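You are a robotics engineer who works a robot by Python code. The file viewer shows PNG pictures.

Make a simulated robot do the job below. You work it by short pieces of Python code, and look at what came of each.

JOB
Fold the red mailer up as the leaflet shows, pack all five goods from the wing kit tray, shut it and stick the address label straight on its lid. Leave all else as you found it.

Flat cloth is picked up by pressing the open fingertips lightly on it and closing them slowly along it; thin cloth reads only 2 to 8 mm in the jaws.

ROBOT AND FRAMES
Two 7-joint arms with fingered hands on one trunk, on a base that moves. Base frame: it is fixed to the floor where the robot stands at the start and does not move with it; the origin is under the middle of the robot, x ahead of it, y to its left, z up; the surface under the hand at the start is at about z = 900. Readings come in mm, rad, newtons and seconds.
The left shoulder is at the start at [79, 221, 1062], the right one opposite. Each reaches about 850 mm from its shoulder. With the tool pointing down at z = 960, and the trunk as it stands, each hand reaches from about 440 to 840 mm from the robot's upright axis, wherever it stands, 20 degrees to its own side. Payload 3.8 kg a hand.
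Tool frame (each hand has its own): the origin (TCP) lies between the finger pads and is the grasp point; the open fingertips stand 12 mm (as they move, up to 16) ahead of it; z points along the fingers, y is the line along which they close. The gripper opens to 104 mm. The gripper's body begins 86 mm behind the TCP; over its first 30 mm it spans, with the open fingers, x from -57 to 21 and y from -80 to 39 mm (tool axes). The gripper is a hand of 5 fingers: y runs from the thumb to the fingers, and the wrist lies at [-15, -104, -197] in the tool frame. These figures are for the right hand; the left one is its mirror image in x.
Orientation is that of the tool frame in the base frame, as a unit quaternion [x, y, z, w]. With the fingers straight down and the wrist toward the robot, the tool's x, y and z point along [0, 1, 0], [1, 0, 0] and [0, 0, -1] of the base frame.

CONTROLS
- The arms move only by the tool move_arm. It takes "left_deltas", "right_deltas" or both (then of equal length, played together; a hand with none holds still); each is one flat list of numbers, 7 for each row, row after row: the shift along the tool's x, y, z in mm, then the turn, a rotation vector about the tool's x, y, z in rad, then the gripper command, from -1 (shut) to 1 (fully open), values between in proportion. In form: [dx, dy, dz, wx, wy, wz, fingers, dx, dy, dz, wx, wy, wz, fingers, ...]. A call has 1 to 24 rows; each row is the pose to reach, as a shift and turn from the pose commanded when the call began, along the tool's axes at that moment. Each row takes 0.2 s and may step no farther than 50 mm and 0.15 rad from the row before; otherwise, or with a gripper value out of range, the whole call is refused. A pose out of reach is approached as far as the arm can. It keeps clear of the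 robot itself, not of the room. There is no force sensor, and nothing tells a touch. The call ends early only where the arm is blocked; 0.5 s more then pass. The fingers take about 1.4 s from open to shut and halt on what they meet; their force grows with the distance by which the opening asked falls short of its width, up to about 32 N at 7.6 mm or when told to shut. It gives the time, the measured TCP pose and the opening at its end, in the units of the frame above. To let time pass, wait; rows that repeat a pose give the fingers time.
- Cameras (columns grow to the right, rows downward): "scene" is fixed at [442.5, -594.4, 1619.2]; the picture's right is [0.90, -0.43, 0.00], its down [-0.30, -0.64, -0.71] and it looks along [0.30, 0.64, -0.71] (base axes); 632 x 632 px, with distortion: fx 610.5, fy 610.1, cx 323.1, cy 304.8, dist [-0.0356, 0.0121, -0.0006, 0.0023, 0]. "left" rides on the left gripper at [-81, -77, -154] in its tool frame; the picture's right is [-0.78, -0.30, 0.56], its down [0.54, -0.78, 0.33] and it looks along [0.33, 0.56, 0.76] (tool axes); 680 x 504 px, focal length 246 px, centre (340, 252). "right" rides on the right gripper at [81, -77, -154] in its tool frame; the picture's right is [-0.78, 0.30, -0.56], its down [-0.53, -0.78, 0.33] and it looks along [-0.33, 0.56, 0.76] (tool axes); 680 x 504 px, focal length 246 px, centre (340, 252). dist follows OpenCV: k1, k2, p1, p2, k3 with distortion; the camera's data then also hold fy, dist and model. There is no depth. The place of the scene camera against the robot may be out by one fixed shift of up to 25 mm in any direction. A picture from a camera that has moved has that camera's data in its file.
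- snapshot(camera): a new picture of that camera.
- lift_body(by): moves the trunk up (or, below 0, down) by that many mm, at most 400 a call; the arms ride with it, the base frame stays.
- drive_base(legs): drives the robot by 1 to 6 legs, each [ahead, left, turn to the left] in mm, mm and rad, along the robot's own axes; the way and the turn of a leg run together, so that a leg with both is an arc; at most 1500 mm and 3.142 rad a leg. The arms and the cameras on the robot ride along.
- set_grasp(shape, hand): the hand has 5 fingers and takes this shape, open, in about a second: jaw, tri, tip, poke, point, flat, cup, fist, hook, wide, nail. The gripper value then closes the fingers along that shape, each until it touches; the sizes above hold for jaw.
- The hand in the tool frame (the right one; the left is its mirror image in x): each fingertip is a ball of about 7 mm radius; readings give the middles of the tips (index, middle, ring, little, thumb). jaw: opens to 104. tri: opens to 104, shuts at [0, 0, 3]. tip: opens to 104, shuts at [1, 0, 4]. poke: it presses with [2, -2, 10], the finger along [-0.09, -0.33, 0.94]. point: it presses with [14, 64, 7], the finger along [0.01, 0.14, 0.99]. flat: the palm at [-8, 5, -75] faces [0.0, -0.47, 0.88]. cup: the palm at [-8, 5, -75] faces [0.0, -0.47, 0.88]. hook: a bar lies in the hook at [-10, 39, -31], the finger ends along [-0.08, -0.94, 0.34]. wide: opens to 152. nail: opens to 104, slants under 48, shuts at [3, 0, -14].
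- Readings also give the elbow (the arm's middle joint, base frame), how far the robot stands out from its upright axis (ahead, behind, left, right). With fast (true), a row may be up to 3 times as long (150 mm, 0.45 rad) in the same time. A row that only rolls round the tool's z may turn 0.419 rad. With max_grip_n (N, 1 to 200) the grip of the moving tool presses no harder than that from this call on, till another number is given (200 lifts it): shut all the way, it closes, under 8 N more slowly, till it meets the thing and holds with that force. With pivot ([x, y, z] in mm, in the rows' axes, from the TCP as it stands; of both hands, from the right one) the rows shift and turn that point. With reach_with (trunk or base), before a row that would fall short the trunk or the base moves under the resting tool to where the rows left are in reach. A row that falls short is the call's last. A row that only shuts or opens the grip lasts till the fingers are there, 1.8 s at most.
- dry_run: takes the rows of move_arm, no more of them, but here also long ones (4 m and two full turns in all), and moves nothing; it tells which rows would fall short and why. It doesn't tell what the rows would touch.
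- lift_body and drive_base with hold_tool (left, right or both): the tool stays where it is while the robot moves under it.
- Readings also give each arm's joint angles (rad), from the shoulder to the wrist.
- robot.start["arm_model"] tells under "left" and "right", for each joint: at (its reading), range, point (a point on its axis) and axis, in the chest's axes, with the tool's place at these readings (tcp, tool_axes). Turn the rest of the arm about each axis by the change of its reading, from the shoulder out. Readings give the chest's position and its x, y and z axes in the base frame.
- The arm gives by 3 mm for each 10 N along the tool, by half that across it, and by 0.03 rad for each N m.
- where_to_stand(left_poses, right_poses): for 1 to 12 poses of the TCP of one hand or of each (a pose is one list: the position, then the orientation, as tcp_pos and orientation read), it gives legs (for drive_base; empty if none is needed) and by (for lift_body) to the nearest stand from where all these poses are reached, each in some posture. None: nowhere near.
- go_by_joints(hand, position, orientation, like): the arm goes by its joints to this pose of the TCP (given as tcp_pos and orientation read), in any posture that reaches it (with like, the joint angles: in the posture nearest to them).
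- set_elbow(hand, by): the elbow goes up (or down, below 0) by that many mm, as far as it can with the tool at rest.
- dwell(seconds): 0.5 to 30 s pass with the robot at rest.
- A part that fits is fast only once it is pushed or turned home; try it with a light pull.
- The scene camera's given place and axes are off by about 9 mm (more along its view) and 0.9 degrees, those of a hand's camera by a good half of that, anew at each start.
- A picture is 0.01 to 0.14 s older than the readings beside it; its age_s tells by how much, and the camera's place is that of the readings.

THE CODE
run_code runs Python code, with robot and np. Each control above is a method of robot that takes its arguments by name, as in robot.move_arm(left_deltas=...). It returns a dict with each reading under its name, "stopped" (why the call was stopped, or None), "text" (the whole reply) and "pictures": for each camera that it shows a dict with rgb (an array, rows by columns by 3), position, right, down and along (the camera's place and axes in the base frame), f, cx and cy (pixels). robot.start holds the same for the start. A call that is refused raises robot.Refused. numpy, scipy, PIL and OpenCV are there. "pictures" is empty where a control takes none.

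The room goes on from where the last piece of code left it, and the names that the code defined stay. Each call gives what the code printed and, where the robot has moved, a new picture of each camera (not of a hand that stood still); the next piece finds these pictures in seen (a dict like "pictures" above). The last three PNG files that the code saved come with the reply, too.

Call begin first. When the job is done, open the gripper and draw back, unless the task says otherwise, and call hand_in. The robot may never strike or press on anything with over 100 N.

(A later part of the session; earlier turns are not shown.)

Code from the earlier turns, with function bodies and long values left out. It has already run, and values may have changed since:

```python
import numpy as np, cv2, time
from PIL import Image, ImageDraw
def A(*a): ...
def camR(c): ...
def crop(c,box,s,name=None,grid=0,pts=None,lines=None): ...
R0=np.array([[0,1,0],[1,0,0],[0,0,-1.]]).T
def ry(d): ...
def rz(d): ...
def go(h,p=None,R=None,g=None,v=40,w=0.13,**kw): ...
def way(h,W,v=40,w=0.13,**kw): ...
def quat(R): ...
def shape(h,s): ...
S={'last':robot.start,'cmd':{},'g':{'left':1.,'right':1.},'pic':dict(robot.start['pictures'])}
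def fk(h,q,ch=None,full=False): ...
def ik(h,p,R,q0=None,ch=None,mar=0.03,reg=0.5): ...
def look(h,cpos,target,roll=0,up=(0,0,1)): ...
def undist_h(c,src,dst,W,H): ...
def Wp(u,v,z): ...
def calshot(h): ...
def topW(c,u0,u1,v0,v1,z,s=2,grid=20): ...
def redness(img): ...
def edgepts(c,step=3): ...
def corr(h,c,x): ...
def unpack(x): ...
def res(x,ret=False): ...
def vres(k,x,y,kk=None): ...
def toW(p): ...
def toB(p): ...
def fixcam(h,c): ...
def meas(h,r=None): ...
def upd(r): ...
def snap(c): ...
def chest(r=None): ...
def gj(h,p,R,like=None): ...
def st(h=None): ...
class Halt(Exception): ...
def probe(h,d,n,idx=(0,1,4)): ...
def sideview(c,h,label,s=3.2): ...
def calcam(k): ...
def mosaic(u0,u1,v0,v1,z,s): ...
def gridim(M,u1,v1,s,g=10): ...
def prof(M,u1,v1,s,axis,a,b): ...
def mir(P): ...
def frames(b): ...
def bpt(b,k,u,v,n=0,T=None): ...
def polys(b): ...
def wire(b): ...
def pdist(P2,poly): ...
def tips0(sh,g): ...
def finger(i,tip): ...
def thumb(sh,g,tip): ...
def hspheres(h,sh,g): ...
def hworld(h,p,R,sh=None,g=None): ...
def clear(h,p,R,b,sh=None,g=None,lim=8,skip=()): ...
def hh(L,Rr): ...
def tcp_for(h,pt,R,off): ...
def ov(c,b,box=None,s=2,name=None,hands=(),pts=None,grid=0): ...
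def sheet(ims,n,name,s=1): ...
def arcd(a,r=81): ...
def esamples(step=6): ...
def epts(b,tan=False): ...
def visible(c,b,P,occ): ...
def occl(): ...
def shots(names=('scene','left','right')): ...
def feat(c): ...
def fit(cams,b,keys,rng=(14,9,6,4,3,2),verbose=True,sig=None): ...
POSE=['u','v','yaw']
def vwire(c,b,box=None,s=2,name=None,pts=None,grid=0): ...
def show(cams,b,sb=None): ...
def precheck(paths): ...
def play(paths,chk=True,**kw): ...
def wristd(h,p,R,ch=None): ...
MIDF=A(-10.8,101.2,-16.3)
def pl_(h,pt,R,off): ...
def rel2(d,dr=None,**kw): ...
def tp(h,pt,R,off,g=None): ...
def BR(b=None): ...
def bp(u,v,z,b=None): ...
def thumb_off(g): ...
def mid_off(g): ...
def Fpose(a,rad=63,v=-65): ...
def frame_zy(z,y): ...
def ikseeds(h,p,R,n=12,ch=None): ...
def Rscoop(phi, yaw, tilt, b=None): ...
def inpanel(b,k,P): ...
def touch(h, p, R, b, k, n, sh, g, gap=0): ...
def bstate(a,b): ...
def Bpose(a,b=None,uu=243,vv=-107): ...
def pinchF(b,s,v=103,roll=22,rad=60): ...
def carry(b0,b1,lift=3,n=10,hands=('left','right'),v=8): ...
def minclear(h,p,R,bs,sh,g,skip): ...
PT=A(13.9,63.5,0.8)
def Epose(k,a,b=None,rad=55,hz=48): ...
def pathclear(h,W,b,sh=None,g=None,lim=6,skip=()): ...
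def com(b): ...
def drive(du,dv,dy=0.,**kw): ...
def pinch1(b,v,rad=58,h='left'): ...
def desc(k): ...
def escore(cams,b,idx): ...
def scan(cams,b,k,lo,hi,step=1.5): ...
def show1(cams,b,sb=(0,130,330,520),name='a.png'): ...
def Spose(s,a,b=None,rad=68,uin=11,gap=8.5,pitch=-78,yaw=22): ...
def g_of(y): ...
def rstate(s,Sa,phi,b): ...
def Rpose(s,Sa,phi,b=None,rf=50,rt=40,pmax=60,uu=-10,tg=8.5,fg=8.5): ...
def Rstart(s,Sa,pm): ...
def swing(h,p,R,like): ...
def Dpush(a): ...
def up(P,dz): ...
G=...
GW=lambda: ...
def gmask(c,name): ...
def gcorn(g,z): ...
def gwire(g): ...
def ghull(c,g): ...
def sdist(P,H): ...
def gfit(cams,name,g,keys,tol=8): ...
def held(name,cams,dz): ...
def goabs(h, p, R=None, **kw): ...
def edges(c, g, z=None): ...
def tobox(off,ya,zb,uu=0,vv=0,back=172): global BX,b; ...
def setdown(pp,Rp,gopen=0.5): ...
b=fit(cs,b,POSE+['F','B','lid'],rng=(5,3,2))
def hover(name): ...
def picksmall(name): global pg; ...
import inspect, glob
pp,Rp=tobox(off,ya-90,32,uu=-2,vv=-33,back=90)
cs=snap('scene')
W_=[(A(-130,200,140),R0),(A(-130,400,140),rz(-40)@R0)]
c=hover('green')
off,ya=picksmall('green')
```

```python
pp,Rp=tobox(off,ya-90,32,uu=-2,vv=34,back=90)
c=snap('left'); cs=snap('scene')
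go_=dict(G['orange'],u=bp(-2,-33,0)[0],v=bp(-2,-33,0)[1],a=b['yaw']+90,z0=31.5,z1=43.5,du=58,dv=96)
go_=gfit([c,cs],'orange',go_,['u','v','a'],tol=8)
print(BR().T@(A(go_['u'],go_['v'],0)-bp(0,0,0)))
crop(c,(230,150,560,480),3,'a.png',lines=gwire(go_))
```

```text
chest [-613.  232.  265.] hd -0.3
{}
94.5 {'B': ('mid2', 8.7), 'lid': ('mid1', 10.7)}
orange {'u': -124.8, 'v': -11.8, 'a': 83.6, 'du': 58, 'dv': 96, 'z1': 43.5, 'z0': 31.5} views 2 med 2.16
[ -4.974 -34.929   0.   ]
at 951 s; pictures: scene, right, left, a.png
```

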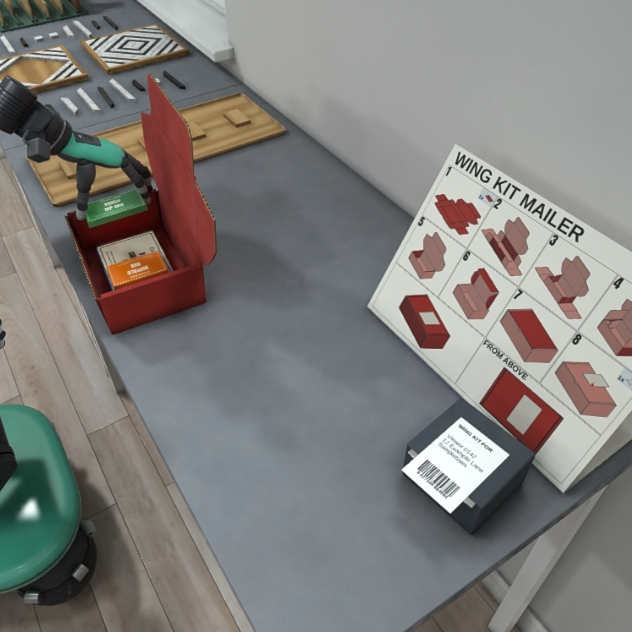

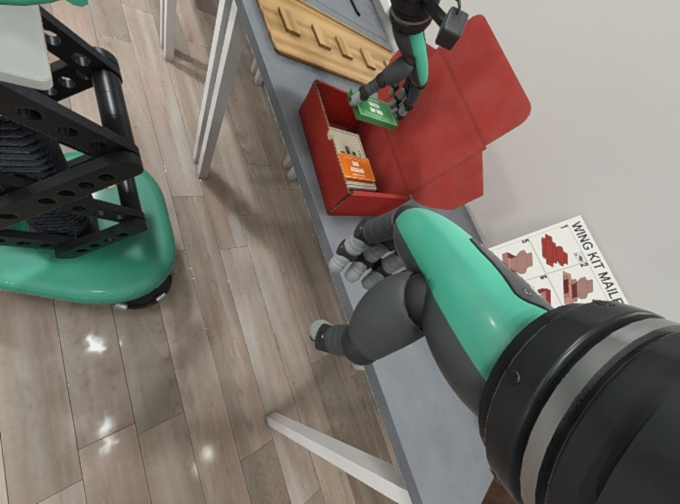

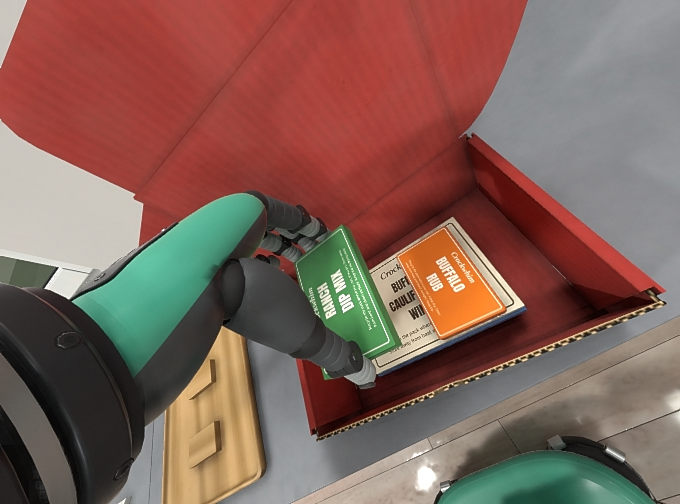

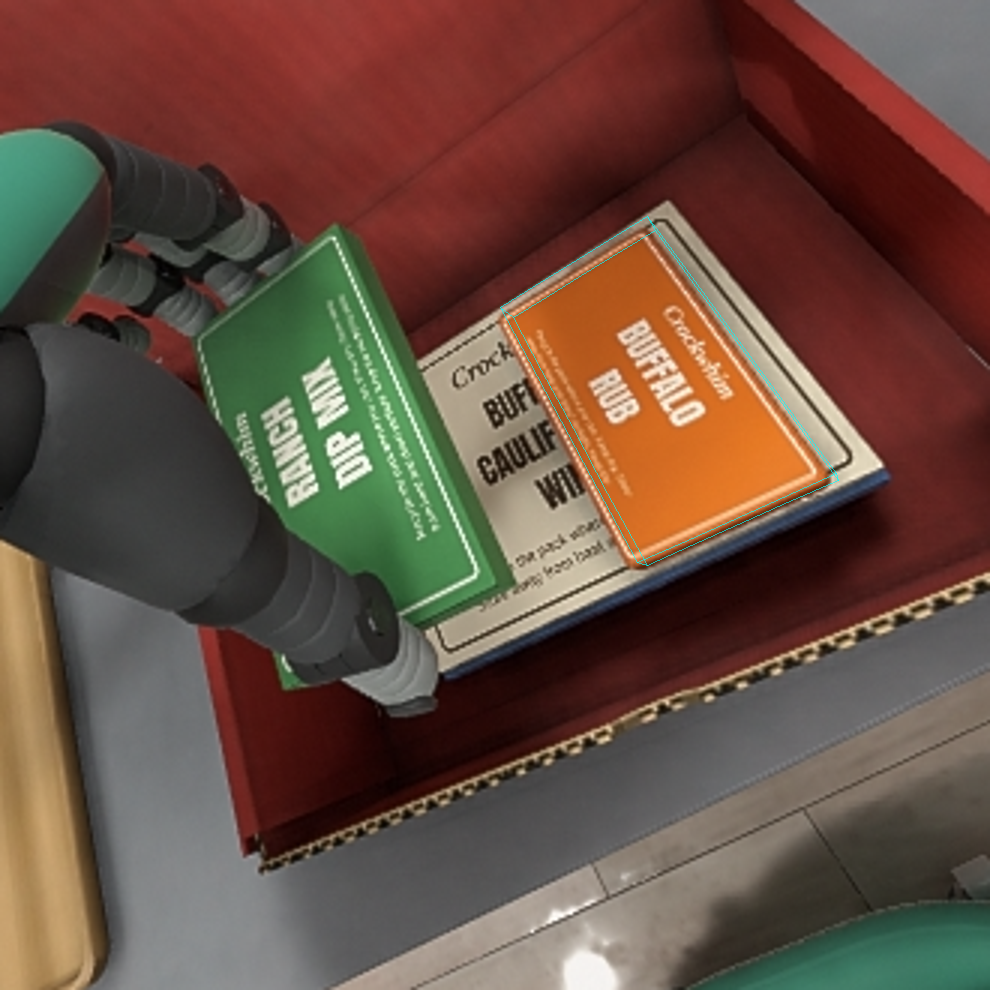

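```python
setdown(pp,Rp,0.5); st('left')
c=snap('left'); cs=snap('scene')
sheet([crop(c,(230,150,560,480),2.5),crop(cs,(40,130,250,340),3.9)],2,'a.png')
```

```text
left wide p [-113.8   52.5   45.2] err [-1.1 -0.2  1.5] [-0.2  0.1 -0.1] w 97.8 q [ 1.7  -0.07 -1.62  1.37  0.94 -1.39  1.42] elb [-287.  400.  260.]
[[-6.8, 62.6, -0.1], [11.0, 63.6, 0.4], [28.2, 63.3, -1.8], [43.1, 61.7, -22.3], [0.5, -64.1, 0.0]]
left wide p [-117.6   52.2  141.8] err [ 0.1 -0.6  1.8] [-0.2  0.1 -0. ] w 112.6 q [ 1.85 -0.08 -1.49  1.35  1.08 -1.51  1.33] elb [-287.  400.  302.]
at 958 s; pictures: scene, left, a.png
```

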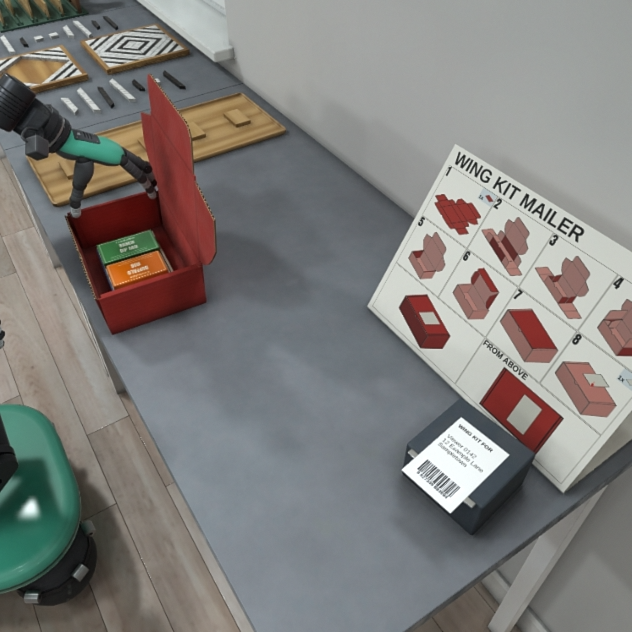

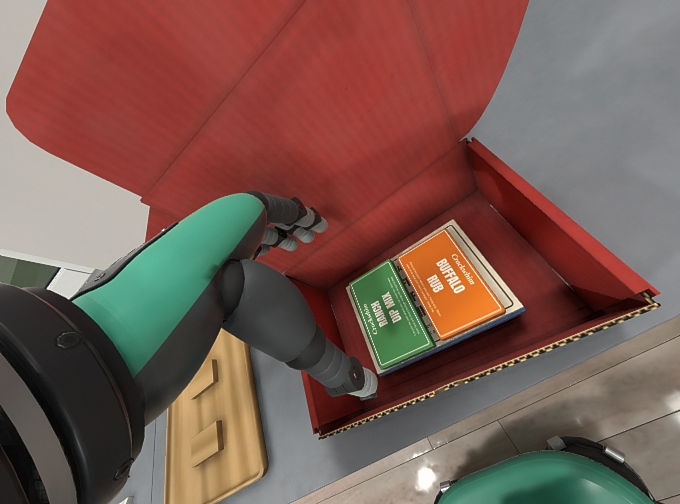

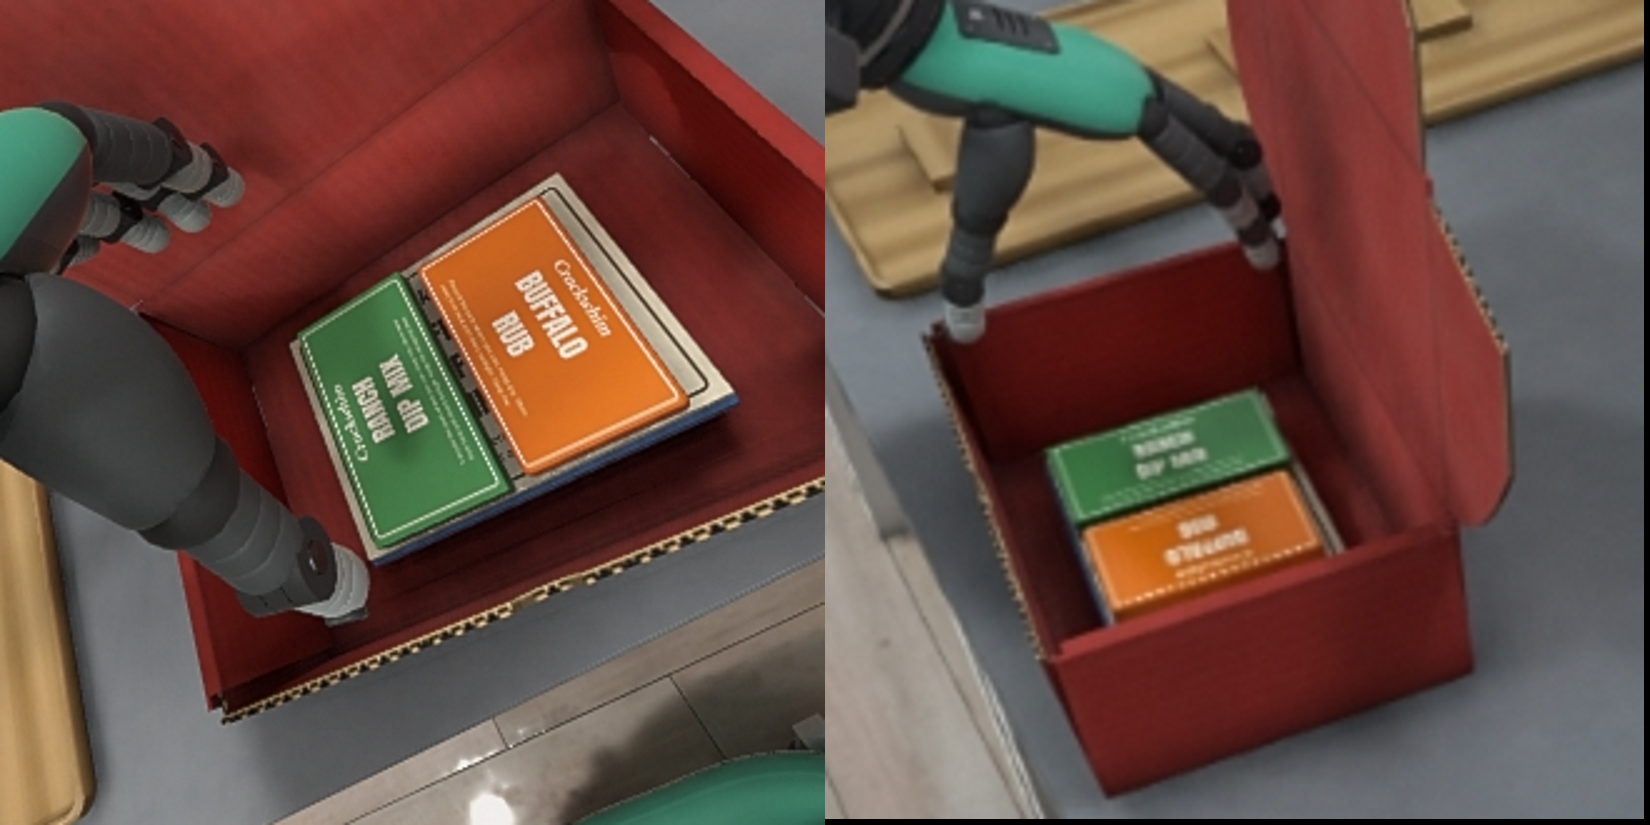

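```python
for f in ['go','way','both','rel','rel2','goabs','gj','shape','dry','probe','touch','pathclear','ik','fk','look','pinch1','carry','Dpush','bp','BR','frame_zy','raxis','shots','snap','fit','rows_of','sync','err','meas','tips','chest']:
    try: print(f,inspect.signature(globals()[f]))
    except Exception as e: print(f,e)
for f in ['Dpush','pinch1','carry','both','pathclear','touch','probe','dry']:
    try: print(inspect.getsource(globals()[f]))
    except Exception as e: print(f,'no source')
print(PT,MIDF)
for h in ['left','right']: print(h,[np.round(j['range'],2).tolist() for j in robot.start['arm_model'][h]['joints']] if 'joints' in robot.start['arm_model'][h] else robot.start['arm_model'][h])
go('left',A(-260,200,190),R0,v=30); st('left'); st('right')
```

```text
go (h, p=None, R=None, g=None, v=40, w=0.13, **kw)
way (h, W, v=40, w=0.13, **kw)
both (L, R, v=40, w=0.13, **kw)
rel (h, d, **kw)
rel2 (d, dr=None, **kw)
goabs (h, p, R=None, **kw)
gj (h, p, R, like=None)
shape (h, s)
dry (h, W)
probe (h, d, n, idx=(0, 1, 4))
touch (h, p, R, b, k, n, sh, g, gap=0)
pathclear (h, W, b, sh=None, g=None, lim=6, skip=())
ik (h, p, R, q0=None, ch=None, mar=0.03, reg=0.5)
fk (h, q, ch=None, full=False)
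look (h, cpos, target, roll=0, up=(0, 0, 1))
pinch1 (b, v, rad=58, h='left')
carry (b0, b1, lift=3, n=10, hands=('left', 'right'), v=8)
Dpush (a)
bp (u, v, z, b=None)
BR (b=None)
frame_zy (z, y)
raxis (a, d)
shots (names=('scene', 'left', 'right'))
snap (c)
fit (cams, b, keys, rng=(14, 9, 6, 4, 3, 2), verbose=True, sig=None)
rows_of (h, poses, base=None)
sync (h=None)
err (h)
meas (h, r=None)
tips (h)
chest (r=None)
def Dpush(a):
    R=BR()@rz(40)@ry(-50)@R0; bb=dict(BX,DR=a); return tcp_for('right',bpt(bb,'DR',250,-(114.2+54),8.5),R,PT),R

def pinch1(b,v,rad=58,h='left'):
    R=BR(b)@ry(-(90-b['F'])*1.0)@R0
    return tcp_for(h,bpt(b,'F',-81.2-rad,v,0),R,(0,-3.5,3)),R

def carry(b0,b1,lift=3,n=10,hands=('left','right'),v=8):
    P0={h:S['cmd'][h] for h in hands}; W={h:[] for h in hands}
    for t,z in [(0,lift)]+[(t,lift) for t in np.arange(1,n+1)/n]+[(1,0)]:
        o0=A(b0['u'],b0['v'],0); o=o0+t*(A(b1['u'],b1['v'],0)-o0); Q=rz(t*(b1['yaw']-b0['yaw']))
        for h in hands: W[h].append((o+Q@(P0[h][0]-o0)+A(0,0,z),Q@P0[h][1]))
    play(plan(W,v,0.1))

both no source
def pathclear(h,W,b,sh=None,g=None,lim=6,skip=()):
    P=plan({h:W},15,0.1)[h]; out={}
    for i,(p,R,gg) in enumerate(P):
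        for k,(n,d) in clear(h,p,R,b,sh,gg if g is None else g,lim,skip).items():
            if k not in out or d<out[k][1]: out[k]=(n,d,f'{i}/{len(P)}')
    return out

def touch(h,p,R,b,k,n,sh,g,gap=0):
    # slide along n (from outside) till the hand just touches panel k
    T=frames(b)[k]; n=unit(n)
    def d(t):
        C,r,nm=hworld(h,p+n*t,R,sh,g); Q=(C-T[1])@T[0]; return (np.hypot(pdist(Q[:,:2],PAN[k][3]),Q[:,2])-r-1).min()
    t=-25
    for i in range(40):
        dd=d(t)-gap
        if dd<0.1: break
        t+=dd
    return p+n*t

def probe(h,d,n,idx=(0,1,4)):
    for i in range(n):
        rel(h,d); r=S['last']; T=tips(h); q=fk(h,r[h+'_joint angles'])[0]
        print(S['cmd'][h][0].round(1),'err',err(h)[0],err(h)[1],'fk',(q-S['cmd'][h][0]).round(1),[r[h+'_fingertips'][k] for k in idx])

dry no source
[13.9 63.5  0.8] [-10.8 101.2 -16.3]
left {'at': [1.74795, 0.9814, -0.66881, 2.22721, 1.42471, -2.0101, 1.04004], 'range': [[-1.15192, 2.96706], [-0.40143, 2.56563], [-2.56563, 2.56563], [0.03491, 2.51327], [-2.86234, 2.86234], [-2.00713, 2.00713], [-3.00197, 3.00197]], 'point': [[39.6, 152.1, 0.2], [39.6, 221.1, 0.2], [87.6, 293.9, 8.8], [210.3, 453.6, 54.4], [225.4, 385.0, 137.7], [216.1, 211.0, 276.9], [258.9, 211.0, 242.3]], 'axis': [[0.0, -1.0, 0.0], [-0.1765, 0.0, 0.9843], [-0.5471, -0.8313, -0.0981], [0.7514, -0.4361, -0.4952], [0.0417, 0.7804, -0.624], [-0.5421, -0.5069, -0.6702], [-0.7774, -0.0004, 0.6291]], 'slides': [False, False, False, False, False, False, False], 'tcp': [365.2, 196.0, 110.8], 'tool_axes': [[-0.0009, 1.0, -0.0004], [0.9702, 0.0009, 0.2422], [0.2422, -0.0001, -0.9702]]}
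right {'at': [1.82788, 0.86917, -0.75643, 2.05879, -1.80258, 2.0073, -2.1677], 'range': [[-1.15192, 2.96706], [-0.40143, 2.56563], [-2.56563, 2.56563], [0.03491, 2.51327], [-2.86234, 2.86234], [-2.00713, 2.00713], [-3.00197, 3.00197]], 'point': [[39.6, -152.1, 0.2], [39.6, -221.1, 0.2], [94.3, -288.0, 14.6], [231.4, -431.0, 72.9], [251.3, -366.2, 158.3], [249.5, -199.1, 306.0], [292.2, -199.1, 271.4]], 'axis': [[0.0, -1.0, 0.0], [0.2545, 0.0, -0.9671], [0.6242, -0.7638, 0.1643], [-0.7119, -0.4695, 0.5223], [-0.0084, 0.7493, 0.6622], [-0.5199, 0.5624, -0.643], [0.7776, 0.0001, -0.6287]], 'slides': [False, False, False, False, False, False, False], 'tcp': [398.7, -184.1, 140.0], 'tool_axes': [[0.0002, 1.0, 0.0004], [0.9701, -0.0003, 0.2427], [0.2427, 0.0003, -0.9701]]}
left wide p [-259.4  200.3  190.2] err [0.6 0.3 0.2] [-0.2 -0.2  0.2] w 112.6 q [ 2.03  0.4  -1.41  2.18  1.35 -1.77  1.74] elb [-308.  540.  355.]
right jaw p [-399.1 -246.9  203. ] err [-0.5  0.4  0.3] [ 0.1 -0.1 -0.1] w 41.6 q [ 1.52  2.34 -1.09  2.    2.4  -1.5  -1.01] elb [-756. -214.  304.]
at 960 s; pictures: scene, left
```

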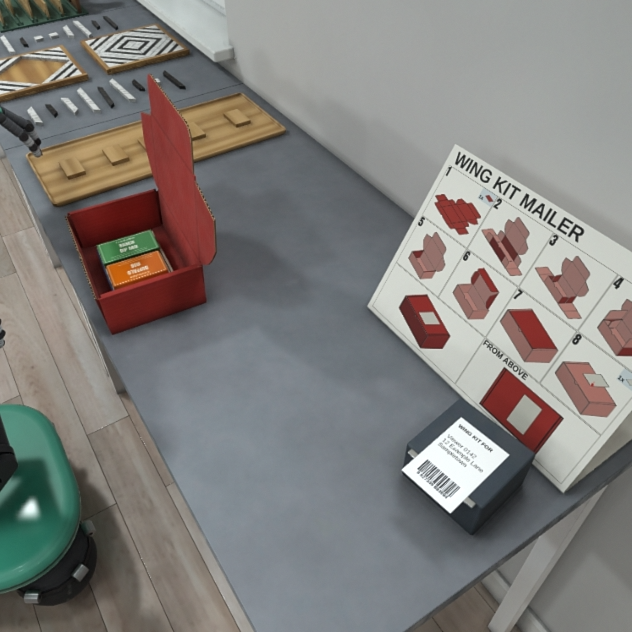

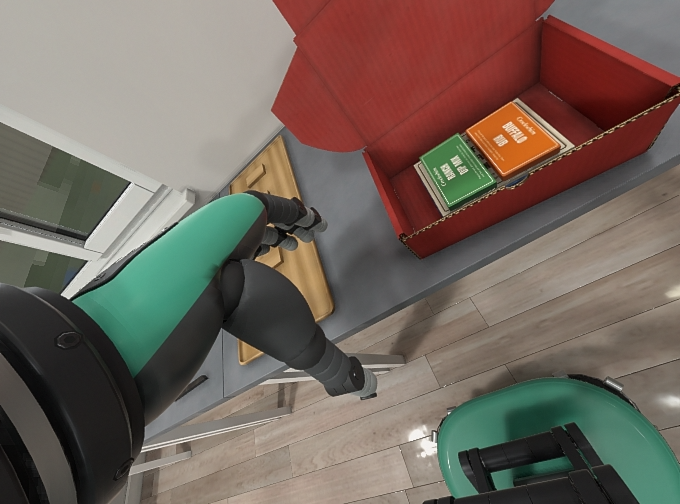

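```python
Rr=rz(30)@R0; pr=A(-180,-260,220)
print(wristd('right',pr,Rr))
go('right',pr,Rr,v=25); st('right')
r=upd(robot.set_elbow(hand='right',by=-150)); st('right')
qb=swing('right',pr,Rr,[1.15,1.2,-0.47,1.96,1.65,-1.53,0])
```

```text
485
right jaw p [-181.4 -261.7  219.8] err [-1.4 -1.7 -0.2] [ 0.2  0.1 -0.1] w 41.6 q [ 1.24  1.59 -0.66  1.54  1.9  -1.47 -0.51] elb [-556. -285.  275.]
right jaw p [-181.  -262.   219.9] err [-1.  -2.  -0.1] [-0.1 -0.1  0. ] w 41.6 q [ 1.25  1.59 -0.66  1.55  1.9  -1.47 -0.51] elb [-553. -284.  274.]
target q [ 0.68  1.3   0.17  1.55  1.6  -1.72 -0.46] 0.0
0.0 [-181. -262.  222.] elb [-557. -283.  274.] wr [-264. -327.  419.]
0.17 [-175. -254.  227.] elb [-545. -282.  268.] wr [-257. -317.  425.]
0.33 [-172. -249.  230.] elb [-534. -281.  260.] wr [-253. -310.  429.]
0.5 [-170. -246.  231.] elb [-526. -279.  250.] wr [-251. -308.  430.]
0.67 [-171. -247.  229.] elb [-519. -278.  238.] wr [-252. -310.  428.]
0.83 [-174. -252.  226.] elb [-515. -275.  225.] wr [-256. -315.  424.]
1.0 [-180. -260.  220.] elb [-514. -273.  210.] wr [-263. -325.  417.]
at 964 s; pictures: scene, right
```

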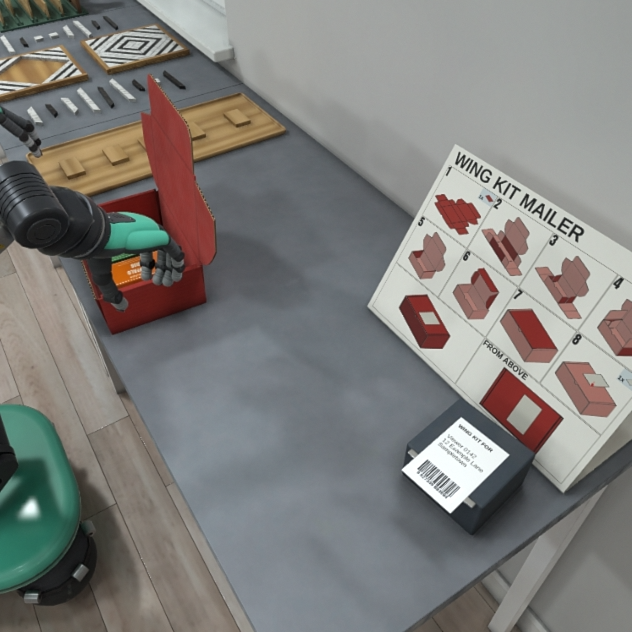

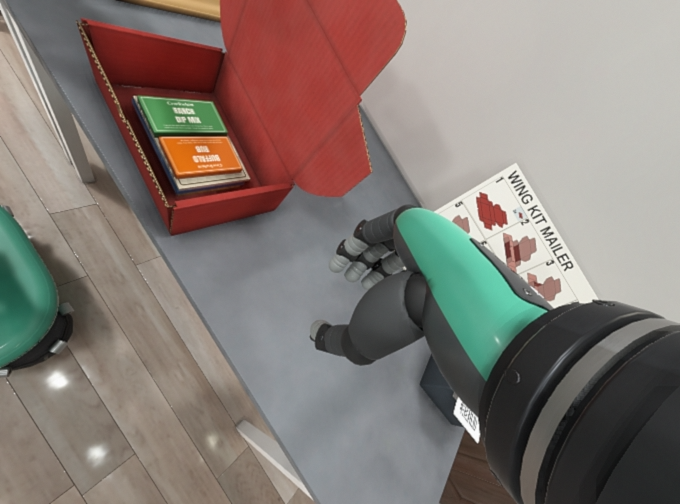

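```python
gj('right',pr,Rr,like=qb); st('right')
shape('left','jaw')
drive(0,-170,-4.7); st('left'); st('right')
cs=shots(); b=fit(cs,b,POSE+['lid','T','DR','DL','F','B']); BX=dict(b); show1(cs,b,(20,50,300,370))
```

```text
right jaw p [-178.7 -259.9  221.6] err [1.3 0.1 1.6] [ 0.1 -0.1 -0.2] w 41.6 q [ 0.82  1.57 -0.16  1.53  1.88 -1.52 -0.49] elb [-546. -280.  259.]
chest [-617.   59.  248.] hd -4.9
left jaw p [-271.5   -0.7  189.9] err [0. 0. 0.] [0. 0. 0.] w 100.9 q [ 2.11  0.4  -1.39  2.16  1.41 -1.77  1.74] elb [-297.  341.  351.]
right jaw p [-228.4 -464.9  219.4] err [0. 0. 0.] [0. 0. 0.] w 41.6 q [ 0.82  1.57 -0.16  1.53  1.88 -1.52 -0.49] elb [-596. -456.  257.]
fit u=-117.9 v=21.1 yaw=-5.1 lid=-1.2 T=0.2 DR=-2.0 DL=0.4 F=86.8 B=85.7 rms 0.19
at 969 s; pictures: scene, right, left, a.png
```

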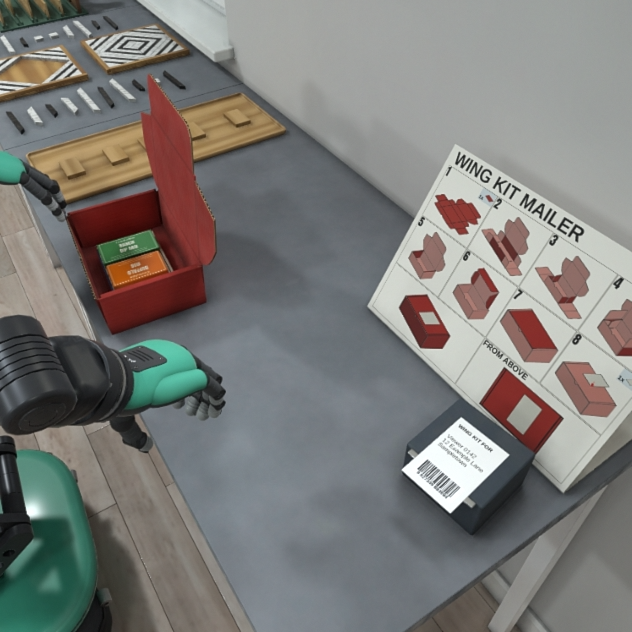

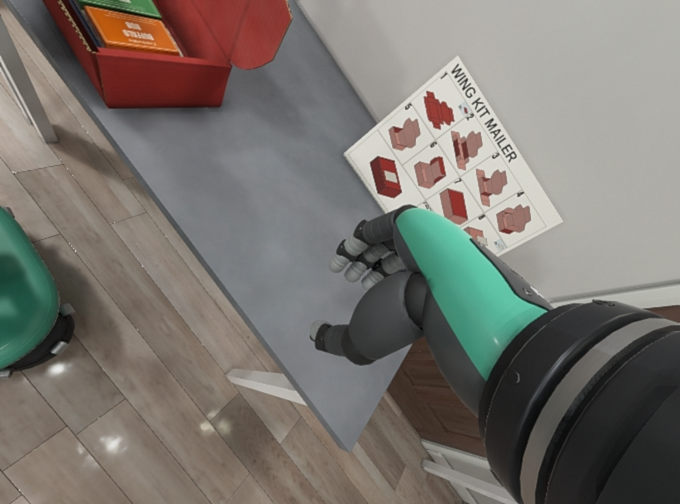

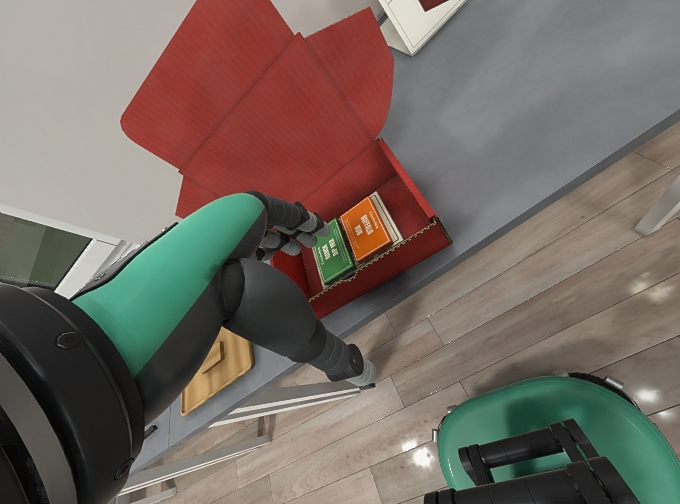

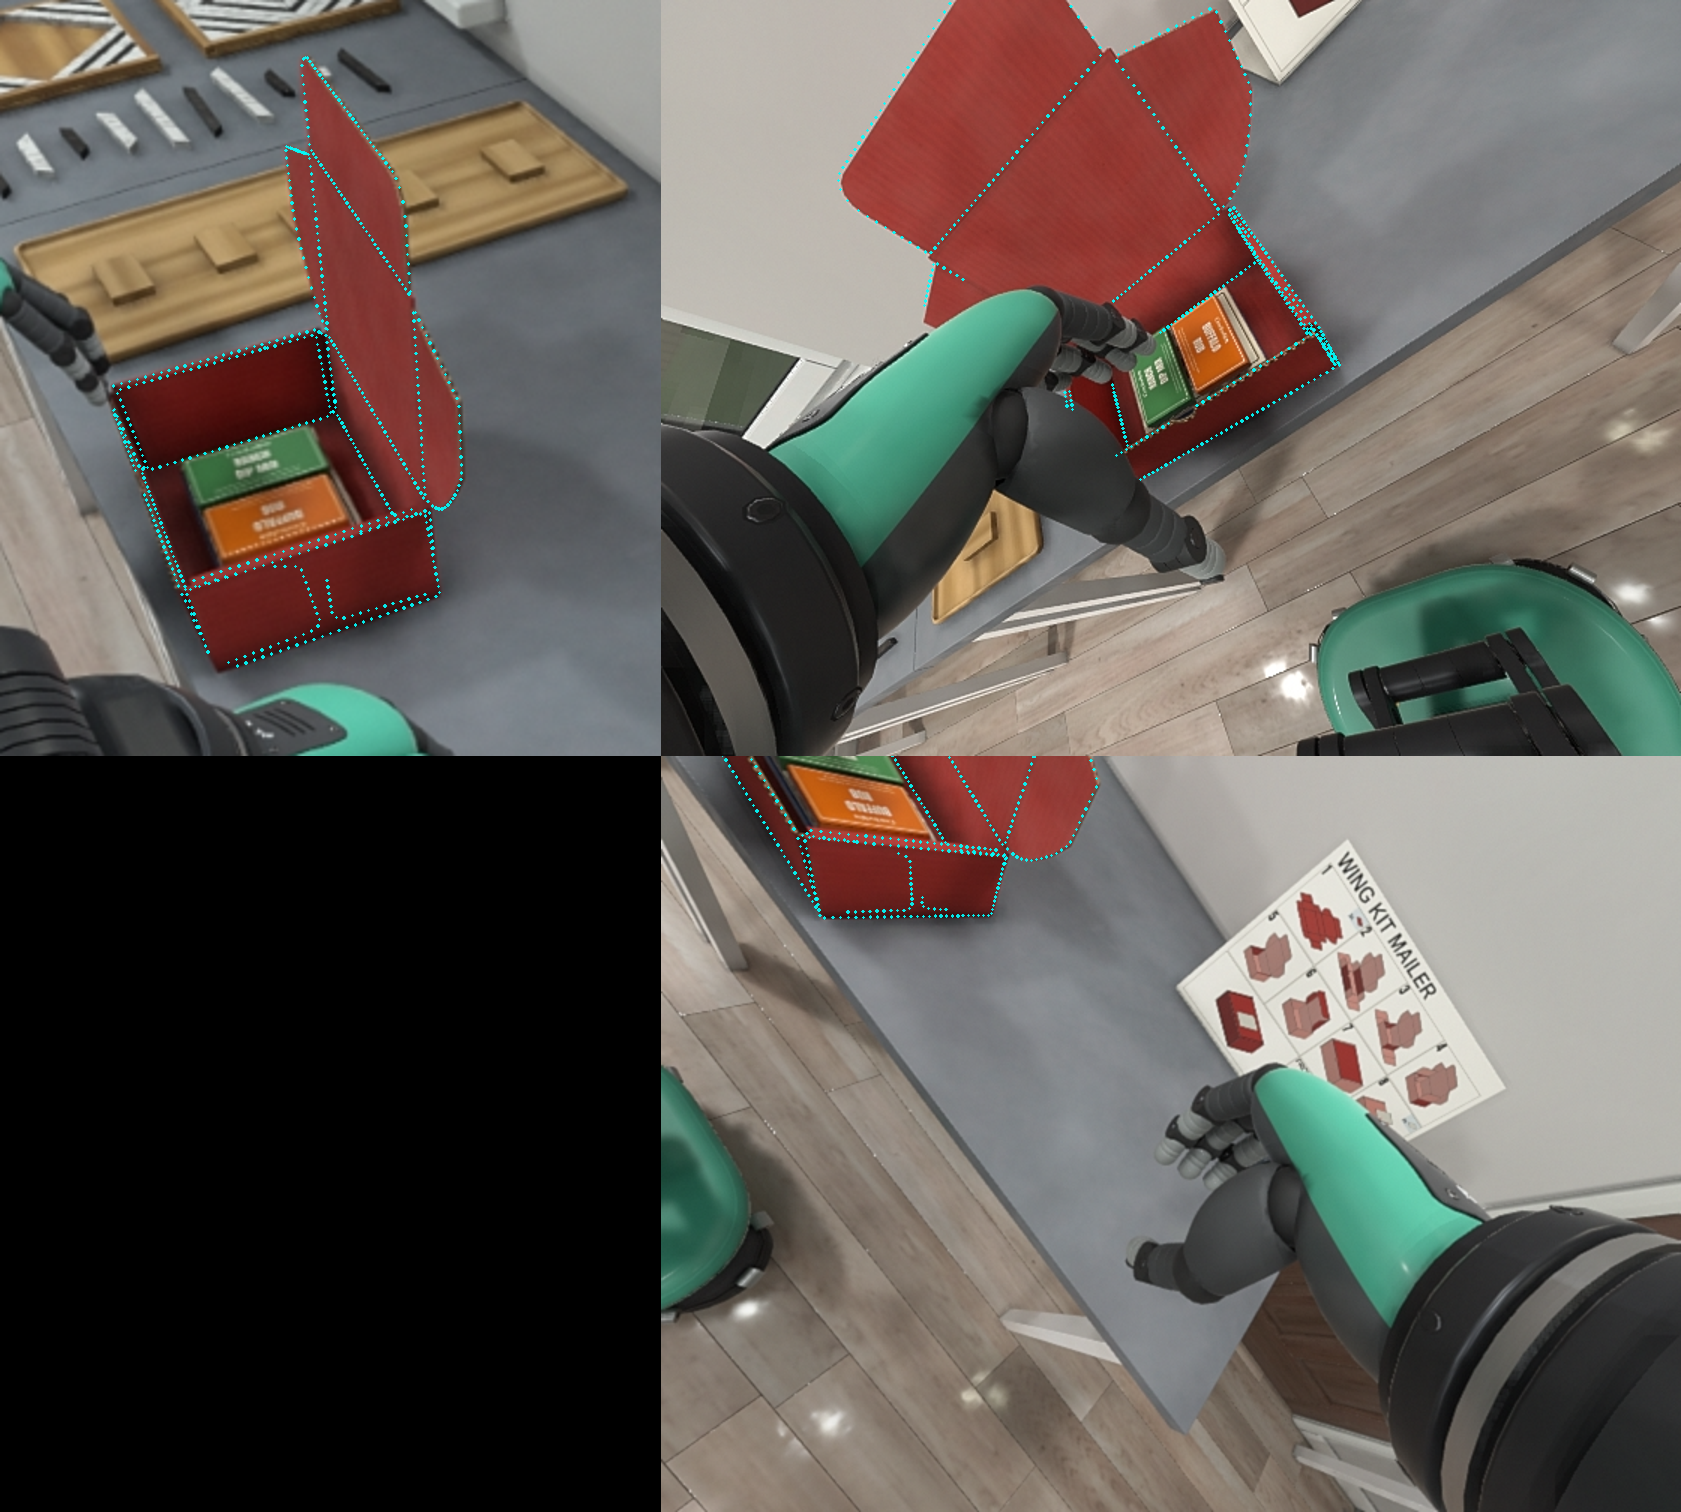

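```python
print(sorted(glob.glob('*.png'))[:80])
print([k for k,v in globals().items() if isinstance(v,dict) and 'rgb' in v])
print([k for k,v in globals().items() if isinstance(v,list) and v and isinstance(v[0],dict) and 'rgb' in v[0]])
```

```text
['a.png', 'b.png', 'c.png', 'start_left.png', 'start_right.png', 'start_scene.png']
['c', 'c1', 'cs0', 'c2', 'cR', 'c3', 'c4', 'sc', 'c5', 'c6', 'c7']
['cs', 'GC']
at 969 s; pictures: none, as the robot has not moved
```

```python
ims=[]
for k in ['c1','cs0','c2','cR','c3','c4','sc','c5','c6','c7']:
    cc=globals()[k]; im=Image.fromarray(cc['rgb']).resize((340,252)); ImageDraw.Draw(im).text((4,4),k,fill=(0,255,255)); ims.append(im)
sheet(ims,5,'a.png')
crop(cs[0],(360,200,632,500),5,'b.png')
```

```text
at 969 s; pictures: a.png, b.png
```

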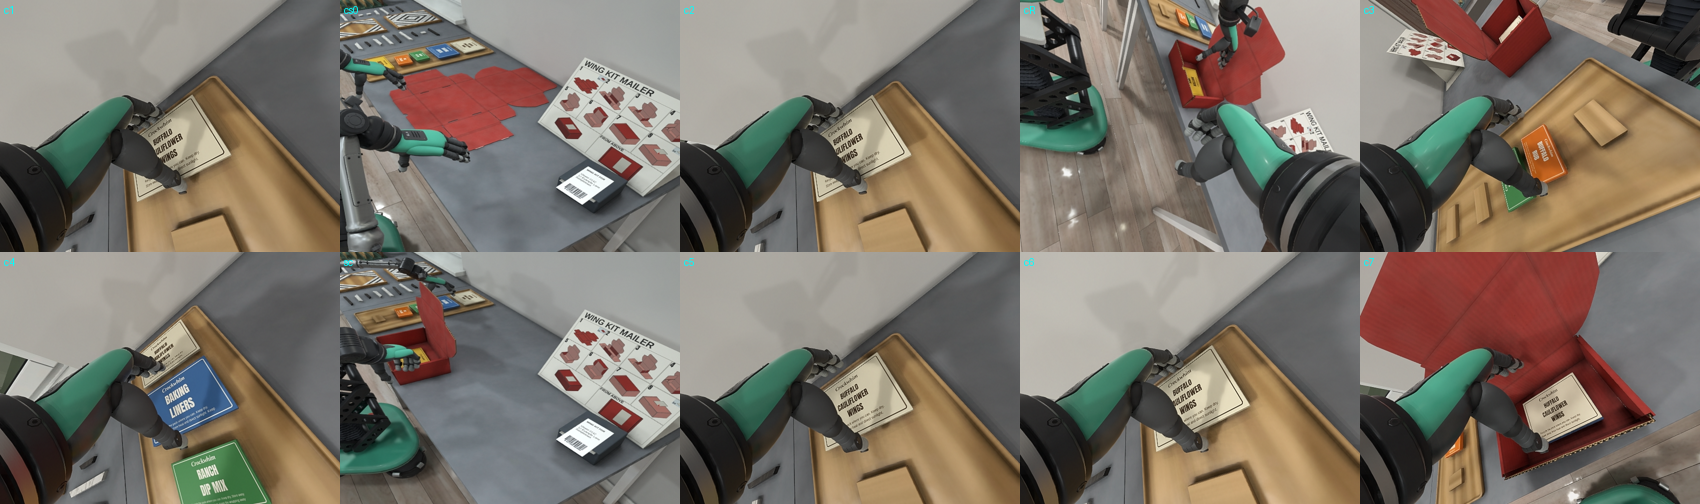

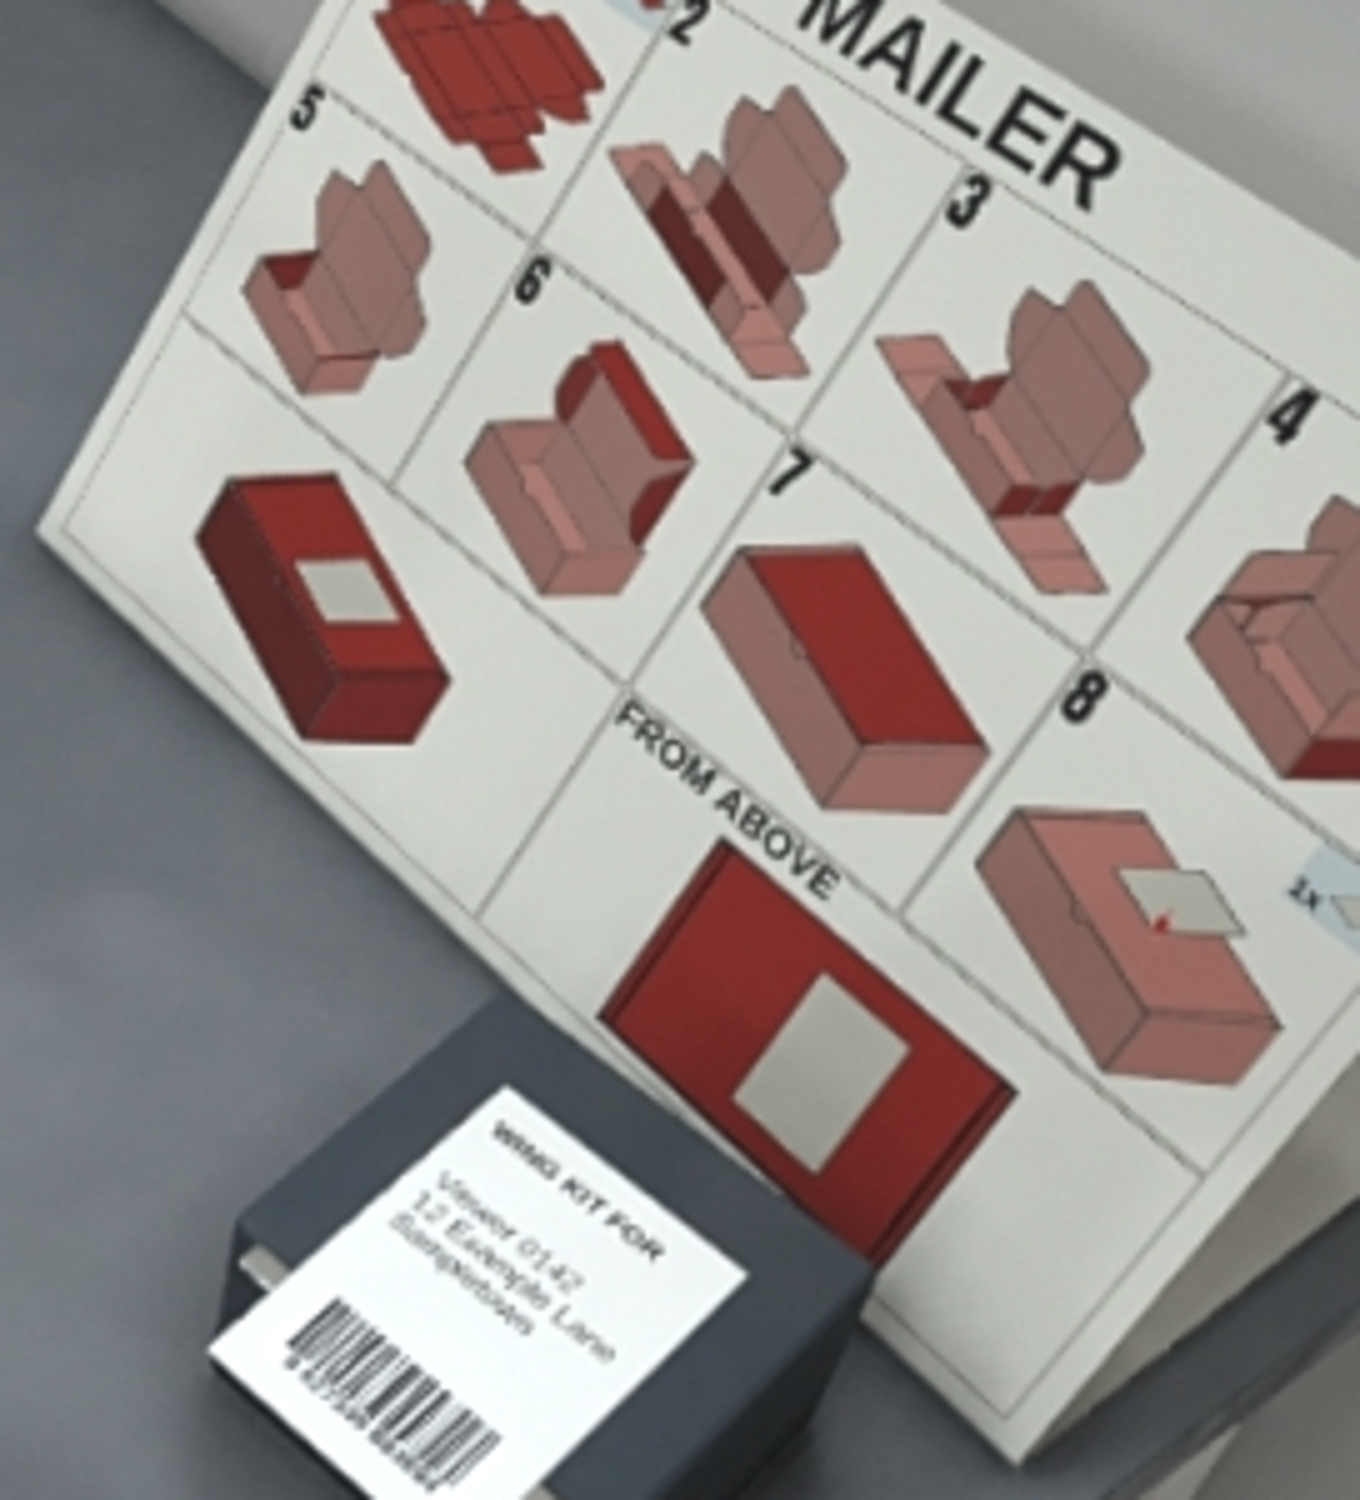

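```python
print([l for l in S['last']['text'].split('\n') if 'trunk' in l or 'chest' in l])
def Tpose(T,b=None,r=58,vv=-15,lead=None):
    b=b or BX; bb=dict(b,T=T); th=b['B']-90+b['lid']+T
    a=th+(np.interp(T,[0,30,95],[8,10,-15]) if lead is None else lead)
    R=BR(b)@ry(-a)@R0
    return tcp_for('right',bpt(bb,'T',321.5+r,vv,0),R,(0,-2,3)),R
def Hhold(h,uu=-15,yaw=0,pitch=0,g=0.7,z=0):
    s=1 if h=='left' else -1; R=BR()@rz(yaw)@ry(-pitch)@R0
    return tcp_for(h,bp(uu,s*121,85+7+z),R,(-2.4,0,3.5)),R
q=np.array(S['last']['right_joint angles'])
cp,cR=chest()
for dz in [0,100]:
    ch=(cp+A(0,0,dz),cR)
    for T in [0,30,60,92]:
        p,R=Tpose(T); q_,e=ik('right',p,R,q,ch=ch); print(dz,T,p.round(0),wristd('right',p,R,ch),q_.round(2),round(e,1),clear('right',p,R,dict(BX,T=T),'tri',-1,lim=10,skip=('T',)))
pl,Rl=Hhold('left'); print(pl,wristd('left',pl,Rl),clear('left',pl,Rl,BX,'jaw',0.7,lim=15))
for T in [0,30,60,92]:
    print(hh((pl,Rl,'jaw',0.7),Tpose(T)+('tri',-1)))
```

```text
['trunk travel left (down, up): [-220.0, 236.0]', 'chest position: [-3.1, 261.1, 1147.9]', 'chest axes: [[0.9885, 0.0375, -0.1464], [-0.0377, 0.9993, 0.0015], [0.1463, 0.004, 0.9892]]']
0 0 [ -9.  -4. 303.] 560 [ 1.86  0.11 -0.93  1.1   0.82 -1.76  0.74] 0.0 {}
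0 30 [-41.  -1. 298.] 426 [ 1.5   0.27 -0.86  1.83  0.25 -1.69  0.9 ] 0.0 {}
0 60 [-65.   1. 279.] 362 [ 1.21  0.31 -0.89  2.1  -0.21 -1.55  0.91] 0.0 {}
0 92 [-77.   2. 248.] 348 [ 0.9   0.36 -0.96  2.15 -0.79 -1.24  1.08] 0.0 {}
100 0 [ -9.  -4. 303.] 522 [ 1.6   0.19 -0.93  1.35  0.69 -1.72  0.82] 0.0 {}
100 30 [-41.  -1. 298.] 399 [ 1.21  0.3  -0.89  1.95  0.04 -1.6   0.92] 0.0 {}
100 60 [-65.   1. 279.] 356 [ 0.87  0.31 -0.9   2.12 -0.48 -1.37  0.95] 0.0 {}
100 92 [-77.   2. 248.] 371 [ 0.58  0.34 -0.92  2.06 -1.12 -1.03  1.26] 0.1 {}
[-122.325  140.521   95.5  ] 356 {'F': ('th3', 12.9), 'eBL': ('mid3', 3.6), 'eFL': ('th3', 4.0), 'SL': ('mid3', 0.5), 'PL': ('mid3', 0.5), 'IL': ('th3', 0.8)}
(162.2, 'wrist', 'cam')
(51.8, 'wrist', 'cam')
(-0.1, 'wrist', 'cam')
(11.2, 'cam', 'wrist')
at 969 s; pictures: none, as the robot has not moved
```

```python
def Hhold(h,uu=-5,z=0,yaw=90,g=0.85):
    s=1 if h=='left' else -1; R=BR()@rz(-s*yaw)@R0
    return tcp_for(h,bp(uu,s*121,85+7+z),R,(-2.5,7.5+26*(g+1),4)),R
pl,Rl=Hhold('left'); print(pl,wristd('left',pl,Rl),clear('left',pl,Rl,BX,'jaw',0.85,lim=25))
for T in [0,30,60,92]:
    print(hh((pl,Rl,'jaw',0.85),Tpose(T,vv=-25)+('tri',-1)))
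WL=[(A(-200,190,190),rz(-30)@R0,0.85),(pl+A(0,0,50),Rl,0.85)]
print(pathclear('left',WL,BX,'jaw',lim=25))
way('left',WL,v=30); st('left')
shape('right','tri')
p0,R0_=Tpose(0,vv=-25)
WR=[(A(-170,-250,300),rz(10)@ry(-20)@R0,0.0),(p0+A(-70,-20,55),BR()@ry(-20)@R0,0.0)]
print(pathclear('right',WR,BX,'tri',lim=25))
way('right',WR,v=30); st('right')
cs=shots(); b=fit(cs,b,POSE+['lid','T','DR','DL','F','B']); BX=dict(b); show1(cs,b,(20,50,300,370))
```

```text
[-109.694  197.623   96.   ] 477 {'eBL': ('rng3', 10.7), 'eFL': ('idx3', 9.9), 'SL': ('mid3', 2.1), 'PL': ('idx3', 0.2), 'IL': ('idx3', 0.3)}
(209.2, 'rng1', 'idx3')
(183.0, 'wrist', 'cam')
(156.8, 'idx1', 'cam')
(118.6, 'idx1', 'cam')
{}
left jaw p [-108.9  199.2  146.4] err [0.8 1.6 0.4] [-0.1  0.4 -0.2] w 93.6 q [ 1.67  0.93 -1.22  1.54  2.06 -1.49 -0.91] elb [-345.  481.  242.]
{}
Traceback (most recent call last):
  File "code169", line 14, in <module>
    way('right',WR,v=30); st('right')
                          ~~^^^^^^^^^
AttributeError: 'list' object has no attribute 'T'
at 978 s; pictures: scene, right, left
```

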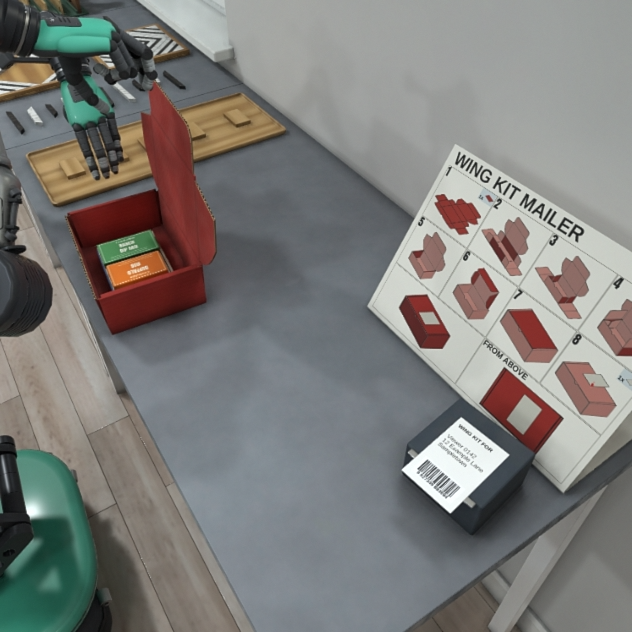

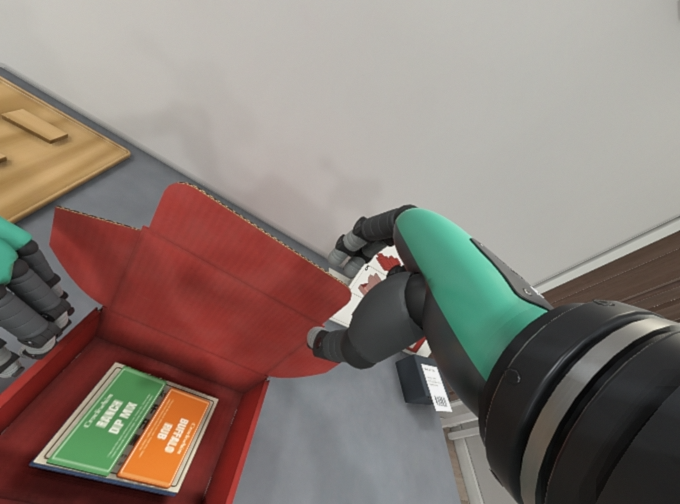

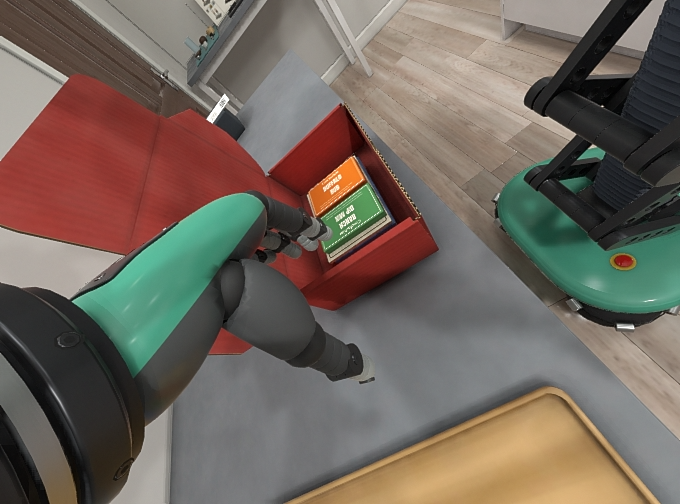

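```python
raw=robot.start['pictures']['scene']; w=cs[0]
M=camR(raw).T@np.linalg.inv(camR(w).T); print(M,np.degrees(np.arctan2(M[1,0],M[0,0])))
WR=rz(np.degrees(np.arctan2(M[1,0],M[0,0])))
print(toW(np.array(raw['position'])),w['position'])
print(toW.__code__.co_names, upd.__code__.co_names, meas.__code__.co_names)
st('right'); st('left')
cs=shots(); b=fit(cs,b,POSE+['lid','T','DR','DL','F','B']); BX=dict(b); show1(cs,b,(20,50,300,370))
```

```text
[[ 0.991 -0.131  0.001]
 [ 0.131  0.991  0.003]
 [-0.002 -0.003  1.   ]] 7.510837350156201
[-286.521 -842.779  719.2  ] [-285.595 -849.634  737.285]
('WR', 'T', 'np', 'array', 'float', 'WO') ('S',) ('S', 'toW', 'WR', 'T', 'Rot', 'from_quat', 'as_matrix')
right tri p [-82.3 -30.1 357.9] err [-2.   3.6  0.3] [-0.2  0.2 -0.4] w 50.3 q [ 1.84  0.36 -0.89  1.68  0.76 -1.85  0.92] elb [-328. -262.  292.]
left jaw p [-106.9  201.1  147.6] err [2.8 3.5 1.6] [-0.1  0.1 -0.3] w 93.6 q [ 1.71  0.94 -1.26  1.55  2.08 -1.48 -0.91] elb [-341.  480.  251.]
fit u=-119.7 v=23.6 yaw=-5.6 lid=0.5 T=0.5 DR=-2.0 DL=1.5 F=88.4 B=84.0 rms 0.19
at 978 s; pictures: a.png
```

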